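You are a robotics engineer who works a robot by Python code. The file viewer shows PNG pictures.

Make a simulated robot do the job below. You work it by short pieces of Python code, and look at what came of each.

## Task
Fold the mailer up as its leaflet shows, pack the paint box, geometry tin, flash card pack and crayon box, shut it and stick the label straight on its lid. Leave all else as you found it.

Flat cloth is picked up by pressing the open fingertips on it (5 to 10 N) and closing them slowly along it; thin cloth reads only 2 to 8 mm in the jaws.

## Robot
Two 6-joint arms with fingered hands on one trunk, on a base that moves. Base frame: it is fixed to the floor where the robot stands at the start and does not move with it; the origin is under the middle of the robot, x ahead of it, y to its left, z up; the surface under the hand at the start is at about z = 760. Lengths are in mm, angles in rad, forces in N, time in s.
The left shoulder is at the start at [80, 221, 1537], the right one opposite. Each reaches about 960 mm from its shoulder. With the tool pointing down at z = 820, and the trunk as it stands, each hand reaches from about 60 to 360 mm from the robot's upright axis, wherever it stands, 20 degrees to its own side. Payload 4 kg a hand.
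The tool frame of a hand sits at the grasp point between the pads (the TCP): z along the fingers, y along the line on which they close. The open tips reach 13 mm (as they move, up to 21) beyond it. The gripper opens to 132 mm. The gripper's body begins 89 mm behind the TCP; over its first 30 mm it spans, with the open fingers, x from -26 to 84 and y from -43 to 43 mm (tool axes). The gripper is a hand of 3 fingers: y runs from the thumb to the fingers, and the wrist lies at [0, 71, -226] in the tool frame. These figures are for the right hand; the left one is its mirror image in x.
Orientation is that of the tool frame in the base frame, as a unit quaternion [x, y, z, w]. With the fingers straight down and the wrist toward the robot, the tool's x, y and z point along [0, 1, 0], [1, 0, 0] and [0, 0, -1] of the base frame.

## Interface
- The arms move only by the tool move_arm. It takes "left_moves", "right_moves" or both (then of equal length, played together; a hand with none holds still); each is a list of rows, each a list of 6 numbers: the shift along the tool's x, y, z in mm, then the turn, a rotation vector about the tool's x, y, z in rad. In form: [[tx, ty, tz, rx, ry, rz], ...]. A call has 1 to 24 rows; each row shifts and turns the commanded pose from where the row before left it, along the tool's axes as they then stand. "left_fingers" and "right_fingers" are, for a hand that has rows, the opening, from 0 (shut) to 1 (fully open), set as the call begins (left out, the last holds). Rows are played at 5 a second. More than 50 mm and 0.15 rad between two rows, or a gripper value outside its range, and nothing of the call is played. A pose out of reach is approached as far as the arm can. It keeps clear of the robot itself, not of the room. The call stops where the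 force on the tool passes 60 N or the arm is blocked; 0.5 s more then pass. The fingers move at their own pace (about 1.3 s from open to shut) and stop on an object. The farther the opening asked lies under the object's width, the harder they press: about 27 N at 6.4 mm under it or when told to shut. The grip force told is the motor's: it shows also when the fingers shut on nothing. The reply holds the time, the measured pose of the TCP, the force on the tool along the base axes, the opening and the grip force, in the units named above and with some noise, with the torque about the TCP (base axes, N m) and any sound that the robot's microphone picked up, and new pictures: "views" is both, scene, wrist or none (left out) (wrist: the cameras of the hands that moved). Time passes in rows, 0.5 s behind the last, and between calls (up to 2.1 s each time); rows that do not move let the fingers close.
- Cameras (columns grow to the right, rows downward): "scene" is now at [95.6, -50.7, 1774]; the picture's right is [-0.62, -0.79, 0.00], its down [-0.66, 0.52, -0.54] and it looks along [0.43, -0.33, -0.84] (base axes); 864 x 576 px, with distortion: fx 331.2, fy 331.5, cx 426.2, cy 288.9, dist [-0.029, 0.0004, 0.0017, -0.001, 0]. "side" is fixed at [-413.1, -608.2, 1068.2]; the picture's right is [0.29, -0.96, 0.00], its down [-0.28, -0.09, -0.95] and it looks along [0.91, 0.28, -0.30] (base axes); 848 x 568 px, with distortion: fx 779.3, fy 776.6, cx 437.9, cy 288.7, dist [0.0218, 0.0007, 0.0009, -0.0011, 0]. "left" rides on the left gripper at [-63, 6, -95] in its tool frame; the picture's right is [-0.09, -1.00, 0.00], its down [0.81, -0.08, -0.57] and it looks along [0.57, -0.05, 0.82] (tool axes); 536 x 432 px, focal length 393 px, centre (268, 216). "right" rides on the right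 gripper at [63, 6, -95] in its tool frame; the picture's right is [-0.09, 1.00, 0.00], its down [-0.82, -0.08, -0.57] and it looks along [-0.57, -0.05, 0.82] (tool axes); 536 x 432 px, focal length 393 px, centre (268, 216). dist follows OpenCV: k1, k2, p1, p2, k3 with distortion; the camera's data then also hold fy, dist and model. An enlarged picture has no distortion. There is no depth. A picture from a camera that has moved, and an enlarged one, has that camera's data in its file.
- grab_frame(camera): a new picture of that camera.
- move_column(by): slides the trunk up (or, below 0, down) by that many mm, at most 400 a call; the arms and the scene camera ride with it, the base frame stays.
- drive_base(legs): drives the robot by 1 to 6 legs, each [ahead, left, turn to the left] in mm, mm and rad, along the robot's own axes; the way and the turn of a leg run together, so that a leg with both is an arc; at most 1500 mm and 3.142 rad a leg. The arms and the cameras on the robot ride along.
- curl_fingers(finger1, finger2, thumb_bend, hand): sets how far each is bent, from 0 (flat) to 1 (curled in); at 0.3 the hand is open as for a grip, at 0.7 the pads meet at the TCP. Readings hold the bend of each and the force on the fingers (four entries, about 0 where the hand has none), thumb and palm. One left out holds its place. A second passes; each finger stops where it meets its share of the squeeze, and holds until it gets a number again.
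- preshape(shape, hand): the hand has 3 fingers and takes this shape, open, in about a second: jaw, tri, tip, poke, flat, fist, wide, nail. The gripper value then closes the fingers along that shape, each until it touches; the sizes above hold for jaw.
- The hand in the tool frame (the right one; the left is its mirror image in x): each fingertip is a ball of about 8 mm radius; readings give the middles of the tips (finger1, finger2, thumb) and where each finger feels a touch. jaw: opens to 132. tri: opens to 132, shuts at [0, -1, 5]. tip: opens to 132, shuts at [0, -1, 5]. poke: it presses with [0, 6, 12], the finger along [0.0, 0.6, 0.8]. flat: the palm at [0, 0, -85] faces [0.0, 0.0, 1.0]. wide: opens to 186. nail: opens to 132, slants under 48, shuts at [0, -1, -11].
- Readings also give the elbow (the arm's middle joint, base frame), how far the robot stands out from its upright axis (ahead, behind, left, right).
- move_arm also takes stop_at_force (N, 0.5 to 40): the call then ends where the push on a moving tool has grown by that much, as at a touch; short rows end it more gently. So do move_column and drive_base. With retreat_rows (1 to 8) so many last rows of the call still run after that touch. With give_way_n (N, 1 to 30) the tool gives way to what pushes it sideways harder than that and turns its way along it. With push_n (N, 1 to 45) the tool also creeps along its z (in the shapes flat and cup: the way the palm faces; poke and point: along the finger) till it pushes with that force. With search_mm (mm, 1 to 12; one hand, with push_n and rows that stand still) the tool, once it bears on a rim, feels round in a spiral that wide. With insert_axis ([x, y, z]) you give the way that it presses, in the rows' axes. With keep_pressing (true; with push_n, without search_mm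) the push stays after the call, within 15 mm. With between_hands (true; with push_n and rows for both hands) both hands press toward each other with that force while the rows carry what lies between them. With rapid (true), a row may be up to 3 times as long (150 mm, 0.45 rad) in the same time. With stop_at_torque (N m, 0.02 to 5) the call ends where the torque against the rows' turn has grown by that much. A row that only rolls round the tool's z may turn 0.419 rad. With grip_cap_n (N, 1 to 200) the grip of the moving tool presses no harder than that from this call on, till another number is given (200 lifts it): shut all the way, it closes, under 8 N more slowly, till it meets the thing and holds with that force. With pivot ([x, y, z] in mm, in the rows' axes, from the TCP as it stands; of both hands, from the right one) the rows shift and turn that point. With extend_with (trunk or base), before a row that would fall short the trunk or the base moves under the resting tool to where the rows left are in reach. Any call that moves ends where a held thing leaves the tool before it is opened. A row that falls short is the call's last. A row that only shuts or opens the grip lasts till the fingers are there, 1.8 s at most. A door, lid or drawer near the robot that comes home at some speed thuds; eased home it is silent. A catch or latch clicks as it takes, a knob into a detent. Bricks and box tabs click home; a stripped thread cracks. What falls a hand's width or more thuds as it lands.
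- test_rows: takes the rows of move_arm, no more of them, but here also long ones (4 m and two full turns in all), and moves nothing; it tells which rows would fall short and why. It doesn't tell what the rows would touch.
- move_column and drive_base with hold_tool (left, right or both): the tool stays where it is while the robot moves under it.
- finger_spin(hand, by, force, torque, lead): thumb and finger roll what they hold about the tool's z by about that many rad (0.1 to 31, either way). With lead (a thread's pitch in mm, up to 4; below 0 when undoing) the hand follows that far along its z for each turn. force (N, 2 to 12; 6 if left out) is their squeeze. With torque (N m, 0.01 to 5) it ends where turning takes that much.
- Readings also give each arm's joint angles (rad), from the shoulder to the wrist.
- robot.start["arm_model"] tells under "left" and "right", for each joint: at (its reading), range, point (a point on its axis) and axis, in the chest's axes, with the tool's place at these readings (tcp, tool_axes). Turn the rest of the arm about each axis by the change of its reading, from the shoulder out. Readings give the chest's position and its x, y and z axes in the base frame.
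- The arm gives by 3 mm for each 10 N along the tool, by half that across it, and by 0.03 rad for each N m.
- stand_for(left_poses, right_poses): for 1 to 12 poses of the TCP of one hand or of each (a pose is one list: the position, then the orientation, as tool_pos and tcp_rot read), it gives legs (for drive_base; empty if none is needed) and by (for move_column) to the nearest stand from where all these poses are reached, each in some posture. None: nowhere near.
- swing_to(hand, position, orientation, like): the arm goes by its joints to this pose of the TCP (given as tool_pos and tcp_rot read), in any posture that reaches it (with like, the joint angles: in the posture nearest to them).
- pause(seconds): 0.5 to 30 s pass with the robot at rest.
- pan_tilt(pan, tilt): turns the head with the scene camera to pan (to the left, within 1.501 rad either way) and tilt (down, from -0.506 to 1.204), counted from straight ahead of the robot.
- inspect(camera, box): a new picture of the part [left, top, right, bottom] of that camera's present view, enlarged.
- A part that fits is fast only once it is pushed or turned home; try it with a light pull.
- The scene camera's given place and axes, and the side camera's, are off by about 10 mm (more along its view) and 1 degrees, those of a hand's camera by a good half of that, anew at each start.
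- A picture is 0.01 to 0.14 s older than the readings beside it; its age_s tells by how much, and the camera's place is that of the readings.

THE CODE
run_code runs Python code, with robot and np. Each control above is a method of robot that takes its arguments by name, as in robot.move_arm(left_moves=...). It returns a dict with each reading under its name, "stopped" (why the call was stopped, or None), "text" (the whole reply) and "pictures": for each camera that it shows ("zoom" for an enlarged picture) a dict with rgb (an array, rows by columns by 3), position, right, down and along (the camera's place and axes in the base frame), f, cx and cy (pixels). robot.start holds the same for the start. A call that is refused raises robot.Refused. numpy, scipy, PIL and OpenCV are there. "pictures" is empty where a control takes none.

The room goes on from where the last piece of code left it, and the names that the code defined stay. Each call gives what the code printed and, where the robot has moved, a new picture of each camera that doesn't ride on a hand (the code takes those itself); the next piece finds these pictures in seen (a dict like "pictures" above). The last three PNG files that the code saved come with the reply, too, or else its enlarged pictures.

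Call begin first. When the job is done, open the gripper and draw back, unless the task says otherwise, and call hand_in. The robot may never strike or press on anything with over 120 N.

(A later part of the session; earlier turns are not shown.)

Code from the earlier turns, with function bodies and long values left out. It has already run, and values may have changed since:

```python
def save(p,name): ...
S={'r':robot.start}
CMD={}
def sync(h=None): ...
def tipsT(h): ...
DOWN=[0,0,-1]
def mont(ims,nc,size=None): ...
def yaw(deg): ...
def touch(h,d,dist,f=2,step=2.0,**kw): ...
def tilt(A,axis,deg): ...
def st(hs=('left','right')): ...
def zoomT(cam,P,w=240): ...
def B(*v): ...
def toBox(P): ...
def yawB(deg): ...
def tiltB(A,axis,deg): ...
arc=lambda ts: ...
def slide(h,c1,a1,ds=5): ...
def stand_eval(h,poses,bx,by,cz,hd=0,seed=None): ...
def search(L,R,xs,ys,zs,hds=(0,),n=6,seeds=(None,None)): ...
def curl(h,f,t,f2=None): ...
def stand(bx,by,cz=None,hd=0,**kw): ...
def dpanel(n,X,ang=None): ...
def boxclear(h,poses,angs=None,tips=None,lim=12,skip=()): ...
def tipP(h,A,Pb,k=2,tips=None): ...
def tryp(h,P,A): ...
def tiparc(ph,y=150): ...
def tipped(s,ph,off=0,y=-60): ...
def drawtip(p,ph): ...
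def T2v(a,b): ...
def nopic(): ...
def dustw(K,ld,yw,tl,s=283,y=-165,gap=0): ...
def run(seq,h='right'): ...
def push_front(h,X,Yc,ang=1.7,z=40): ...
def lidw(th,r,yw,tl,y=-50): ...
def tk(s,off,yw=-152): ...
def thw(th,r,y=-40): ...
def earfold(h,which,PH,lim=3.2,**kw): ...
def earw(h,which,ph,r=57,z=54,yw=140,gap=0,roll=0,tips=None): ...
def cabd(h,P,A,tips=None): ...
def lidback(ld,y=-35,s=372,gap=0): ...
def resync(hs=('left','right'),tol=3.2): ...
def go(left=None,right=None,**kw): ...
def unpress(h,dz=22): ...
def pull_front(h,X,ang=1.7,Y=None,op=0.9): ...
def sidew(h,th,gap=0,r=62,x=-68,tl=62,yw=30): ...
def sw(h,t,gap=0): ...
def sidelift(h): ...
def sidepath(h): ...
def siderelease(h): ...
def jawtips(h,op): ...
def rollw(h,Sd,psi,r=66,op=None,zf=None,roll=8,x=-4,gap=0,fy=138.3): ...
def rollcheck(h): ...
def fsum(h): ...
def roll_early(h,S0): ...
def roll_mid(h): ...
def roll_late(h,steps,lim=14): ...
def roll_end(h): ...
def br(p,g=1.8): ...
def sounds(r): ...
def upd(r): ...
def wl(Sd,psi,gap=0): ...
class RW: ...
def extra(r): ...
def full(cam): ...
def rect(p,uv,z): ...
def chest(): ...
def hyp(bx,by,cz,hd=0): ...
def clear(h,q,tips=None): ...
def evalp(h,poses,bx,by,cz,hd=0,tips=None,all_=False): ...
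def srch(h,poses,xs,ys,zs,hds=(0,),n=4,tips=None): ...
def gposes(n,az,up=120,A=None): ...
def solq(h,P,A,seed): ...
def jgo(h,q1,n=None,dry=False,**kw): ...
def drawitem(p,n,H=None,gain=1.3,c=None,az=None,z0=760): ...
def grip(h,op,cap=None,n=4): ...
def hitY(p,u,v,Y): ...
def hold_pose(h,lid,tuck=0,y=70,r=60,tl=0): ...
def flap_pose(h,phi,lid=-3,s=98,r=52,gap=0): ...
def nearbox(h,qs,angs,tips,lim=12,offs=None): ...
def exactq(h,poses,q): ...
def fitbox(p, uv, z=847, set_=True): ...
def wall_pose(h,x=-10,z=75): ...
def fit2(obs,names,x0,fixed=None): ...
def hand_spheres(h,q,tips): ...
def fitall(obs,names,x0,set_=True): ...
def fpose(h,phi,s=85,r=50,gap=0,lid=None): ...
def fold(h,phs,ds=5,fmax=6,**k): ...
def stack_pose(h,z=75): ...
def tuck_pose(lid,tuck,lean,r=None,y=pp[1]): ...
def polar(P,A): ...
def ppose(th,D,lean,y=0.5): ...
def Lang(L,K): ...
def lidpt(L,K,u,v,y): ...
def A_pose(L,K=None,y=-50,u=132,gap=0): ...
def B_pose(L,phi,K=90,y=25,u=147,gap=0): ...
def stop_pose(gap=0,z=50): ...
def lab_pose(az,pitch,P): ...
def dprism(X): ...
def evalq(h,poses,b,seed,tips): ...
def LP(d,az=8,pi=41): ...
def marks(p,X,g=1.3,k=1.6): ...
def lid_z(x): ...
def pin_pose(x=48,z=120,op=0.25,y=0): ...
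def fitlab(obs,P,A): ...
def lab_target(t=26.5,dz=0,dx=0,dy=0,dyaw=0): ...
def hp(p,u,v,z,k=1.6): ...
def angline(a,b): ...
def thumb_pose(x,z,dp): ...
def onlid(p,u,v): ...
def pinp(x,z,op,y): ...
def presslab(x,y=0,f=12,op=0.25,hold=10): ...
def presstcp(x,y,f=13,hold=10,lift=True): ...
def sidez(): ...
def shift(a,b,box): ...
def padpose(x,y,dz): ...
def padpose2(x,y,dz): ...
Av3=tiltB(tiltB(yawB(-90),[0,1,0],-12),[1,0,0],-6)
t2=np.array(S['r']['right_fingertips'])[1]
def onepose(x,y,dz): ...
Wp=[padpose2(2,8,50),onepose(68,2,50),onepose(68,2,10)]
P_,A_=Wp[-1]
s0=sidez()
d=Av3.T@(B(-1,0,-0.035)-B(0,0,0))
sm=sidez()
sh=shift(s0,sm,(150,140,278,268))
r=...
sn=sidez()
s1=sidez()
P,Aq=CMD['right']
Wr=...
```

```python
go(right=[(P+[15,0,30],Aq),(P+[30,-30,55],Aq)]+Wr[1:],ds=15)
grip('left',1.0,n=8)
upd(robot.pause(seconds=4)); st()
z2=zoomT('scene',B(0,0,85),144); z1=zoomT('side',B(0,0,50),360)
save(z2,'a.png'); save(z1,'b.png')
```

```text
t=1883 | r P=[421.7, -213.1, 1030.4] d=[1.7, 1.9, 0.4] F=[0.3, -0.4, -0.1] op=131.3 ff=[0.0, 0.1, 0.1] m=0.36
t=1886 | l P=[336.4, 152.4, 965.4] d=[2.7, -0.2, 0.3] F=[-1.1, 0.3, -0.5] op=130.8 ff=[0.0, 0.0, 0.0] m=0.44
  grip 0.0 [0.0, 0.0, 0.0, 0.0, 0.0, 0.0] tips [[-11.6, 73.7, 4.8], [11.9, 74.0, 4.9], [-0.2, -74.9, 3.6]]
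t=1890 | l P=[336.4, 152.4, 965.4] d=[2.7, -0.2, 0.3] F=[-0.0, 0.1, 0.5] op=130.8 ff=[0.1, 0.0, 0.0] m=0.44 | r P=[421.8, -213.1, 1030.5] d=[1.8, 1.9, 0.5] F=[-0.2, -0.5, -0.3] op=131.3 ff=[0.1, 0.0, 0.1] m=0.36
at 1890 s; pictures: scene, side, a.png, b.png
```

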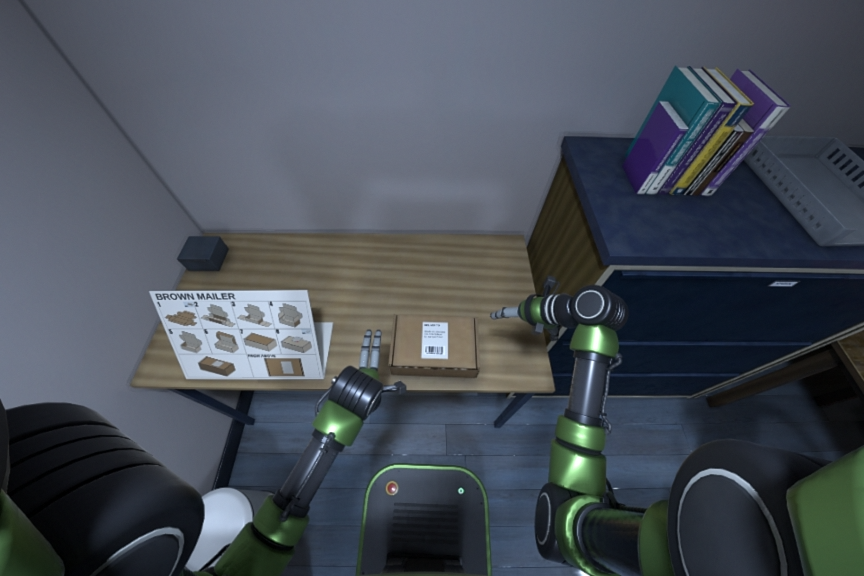

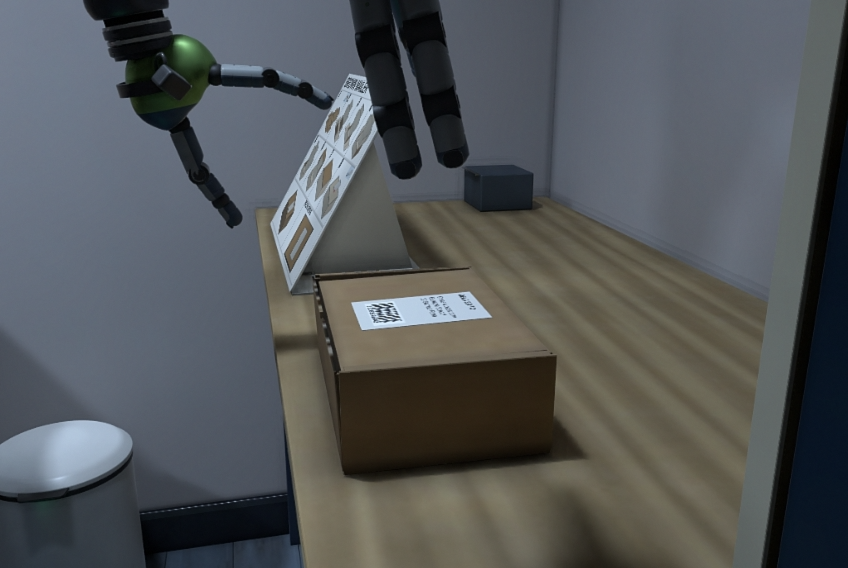

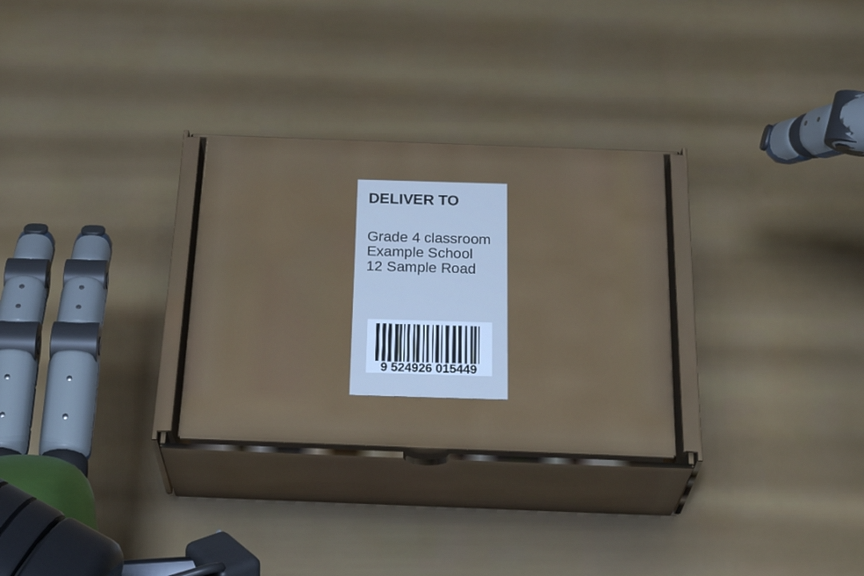

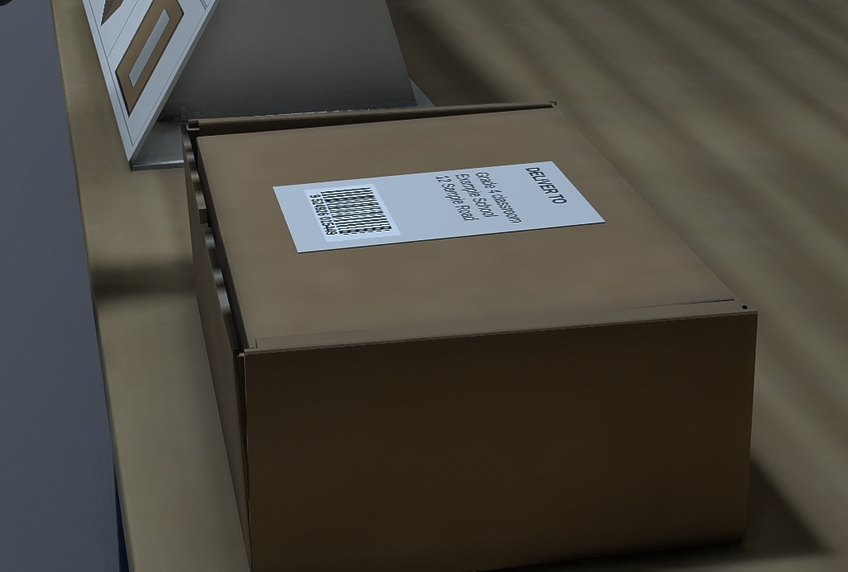

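```python
r=robot.move_column(by=55); upd(r); print(r['stopped']); sync('left'); sync('right')
upd(robot.pause(seconds=3)); st()
z2=zoomT('scene',B(0,0,85),144); save(z2,'a.png')
```

```text
None
t=1894 | l P=[335.8, 151.7, 1018.8] d=[-0.1, 0.0, 0.3] F=[-0.5, 0.3, 0.2] op=130.8 ff=[0.0, 0.1, 0.1] m=0.43 | r P=[420.5, -213.9, 1084.6] d=[0.1, 0.0, 0.5] F=[1.2, -0.2, -0.4] op=131.3 ff=[0.0, 0.1, 0.0] m=0.36
at 1894 s; pictures: scene, side, a.png
```

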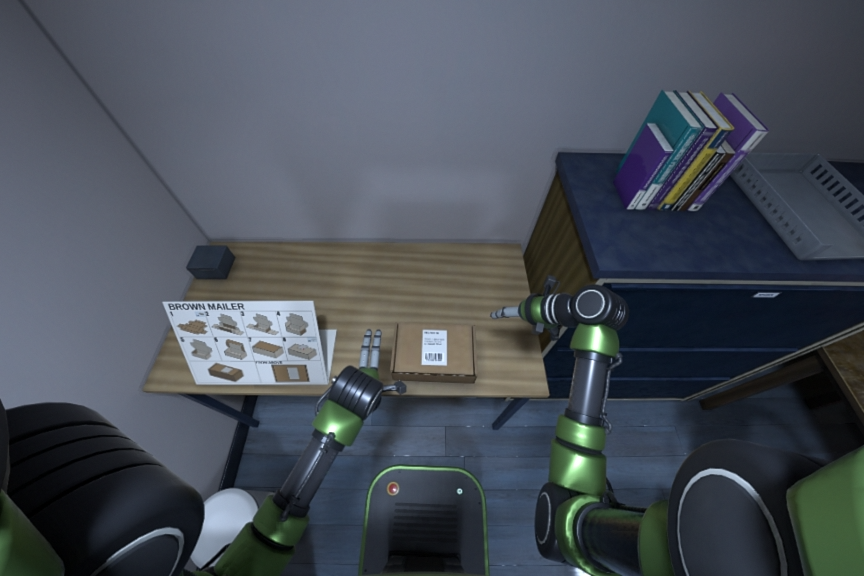

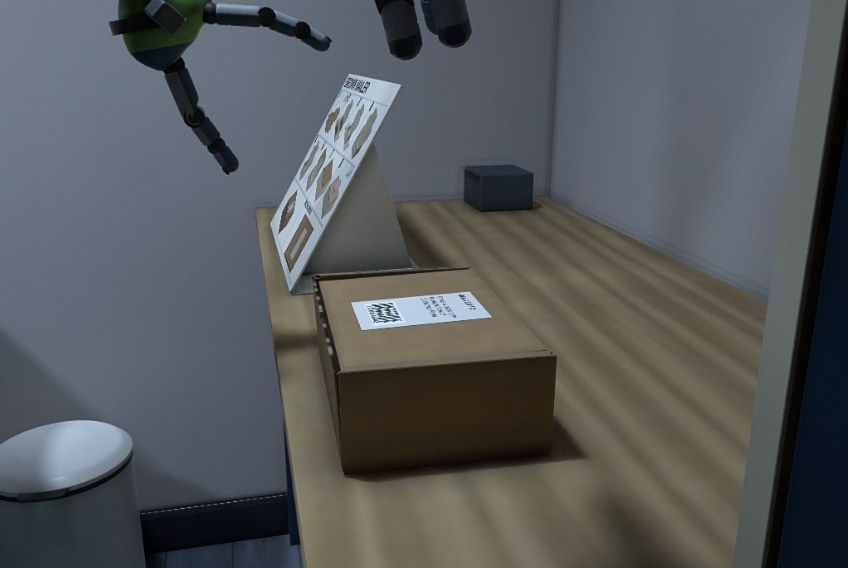

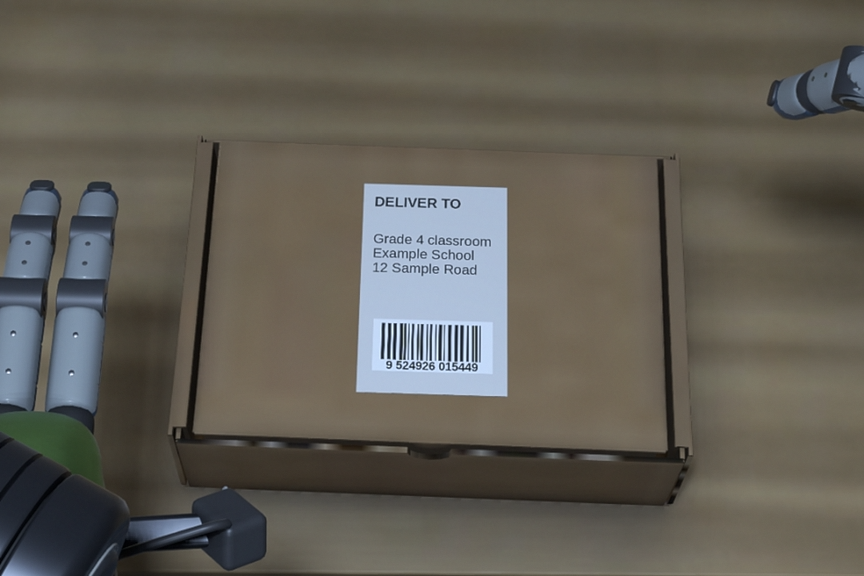

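Request:
hand_in()

```text
Handed in.
```

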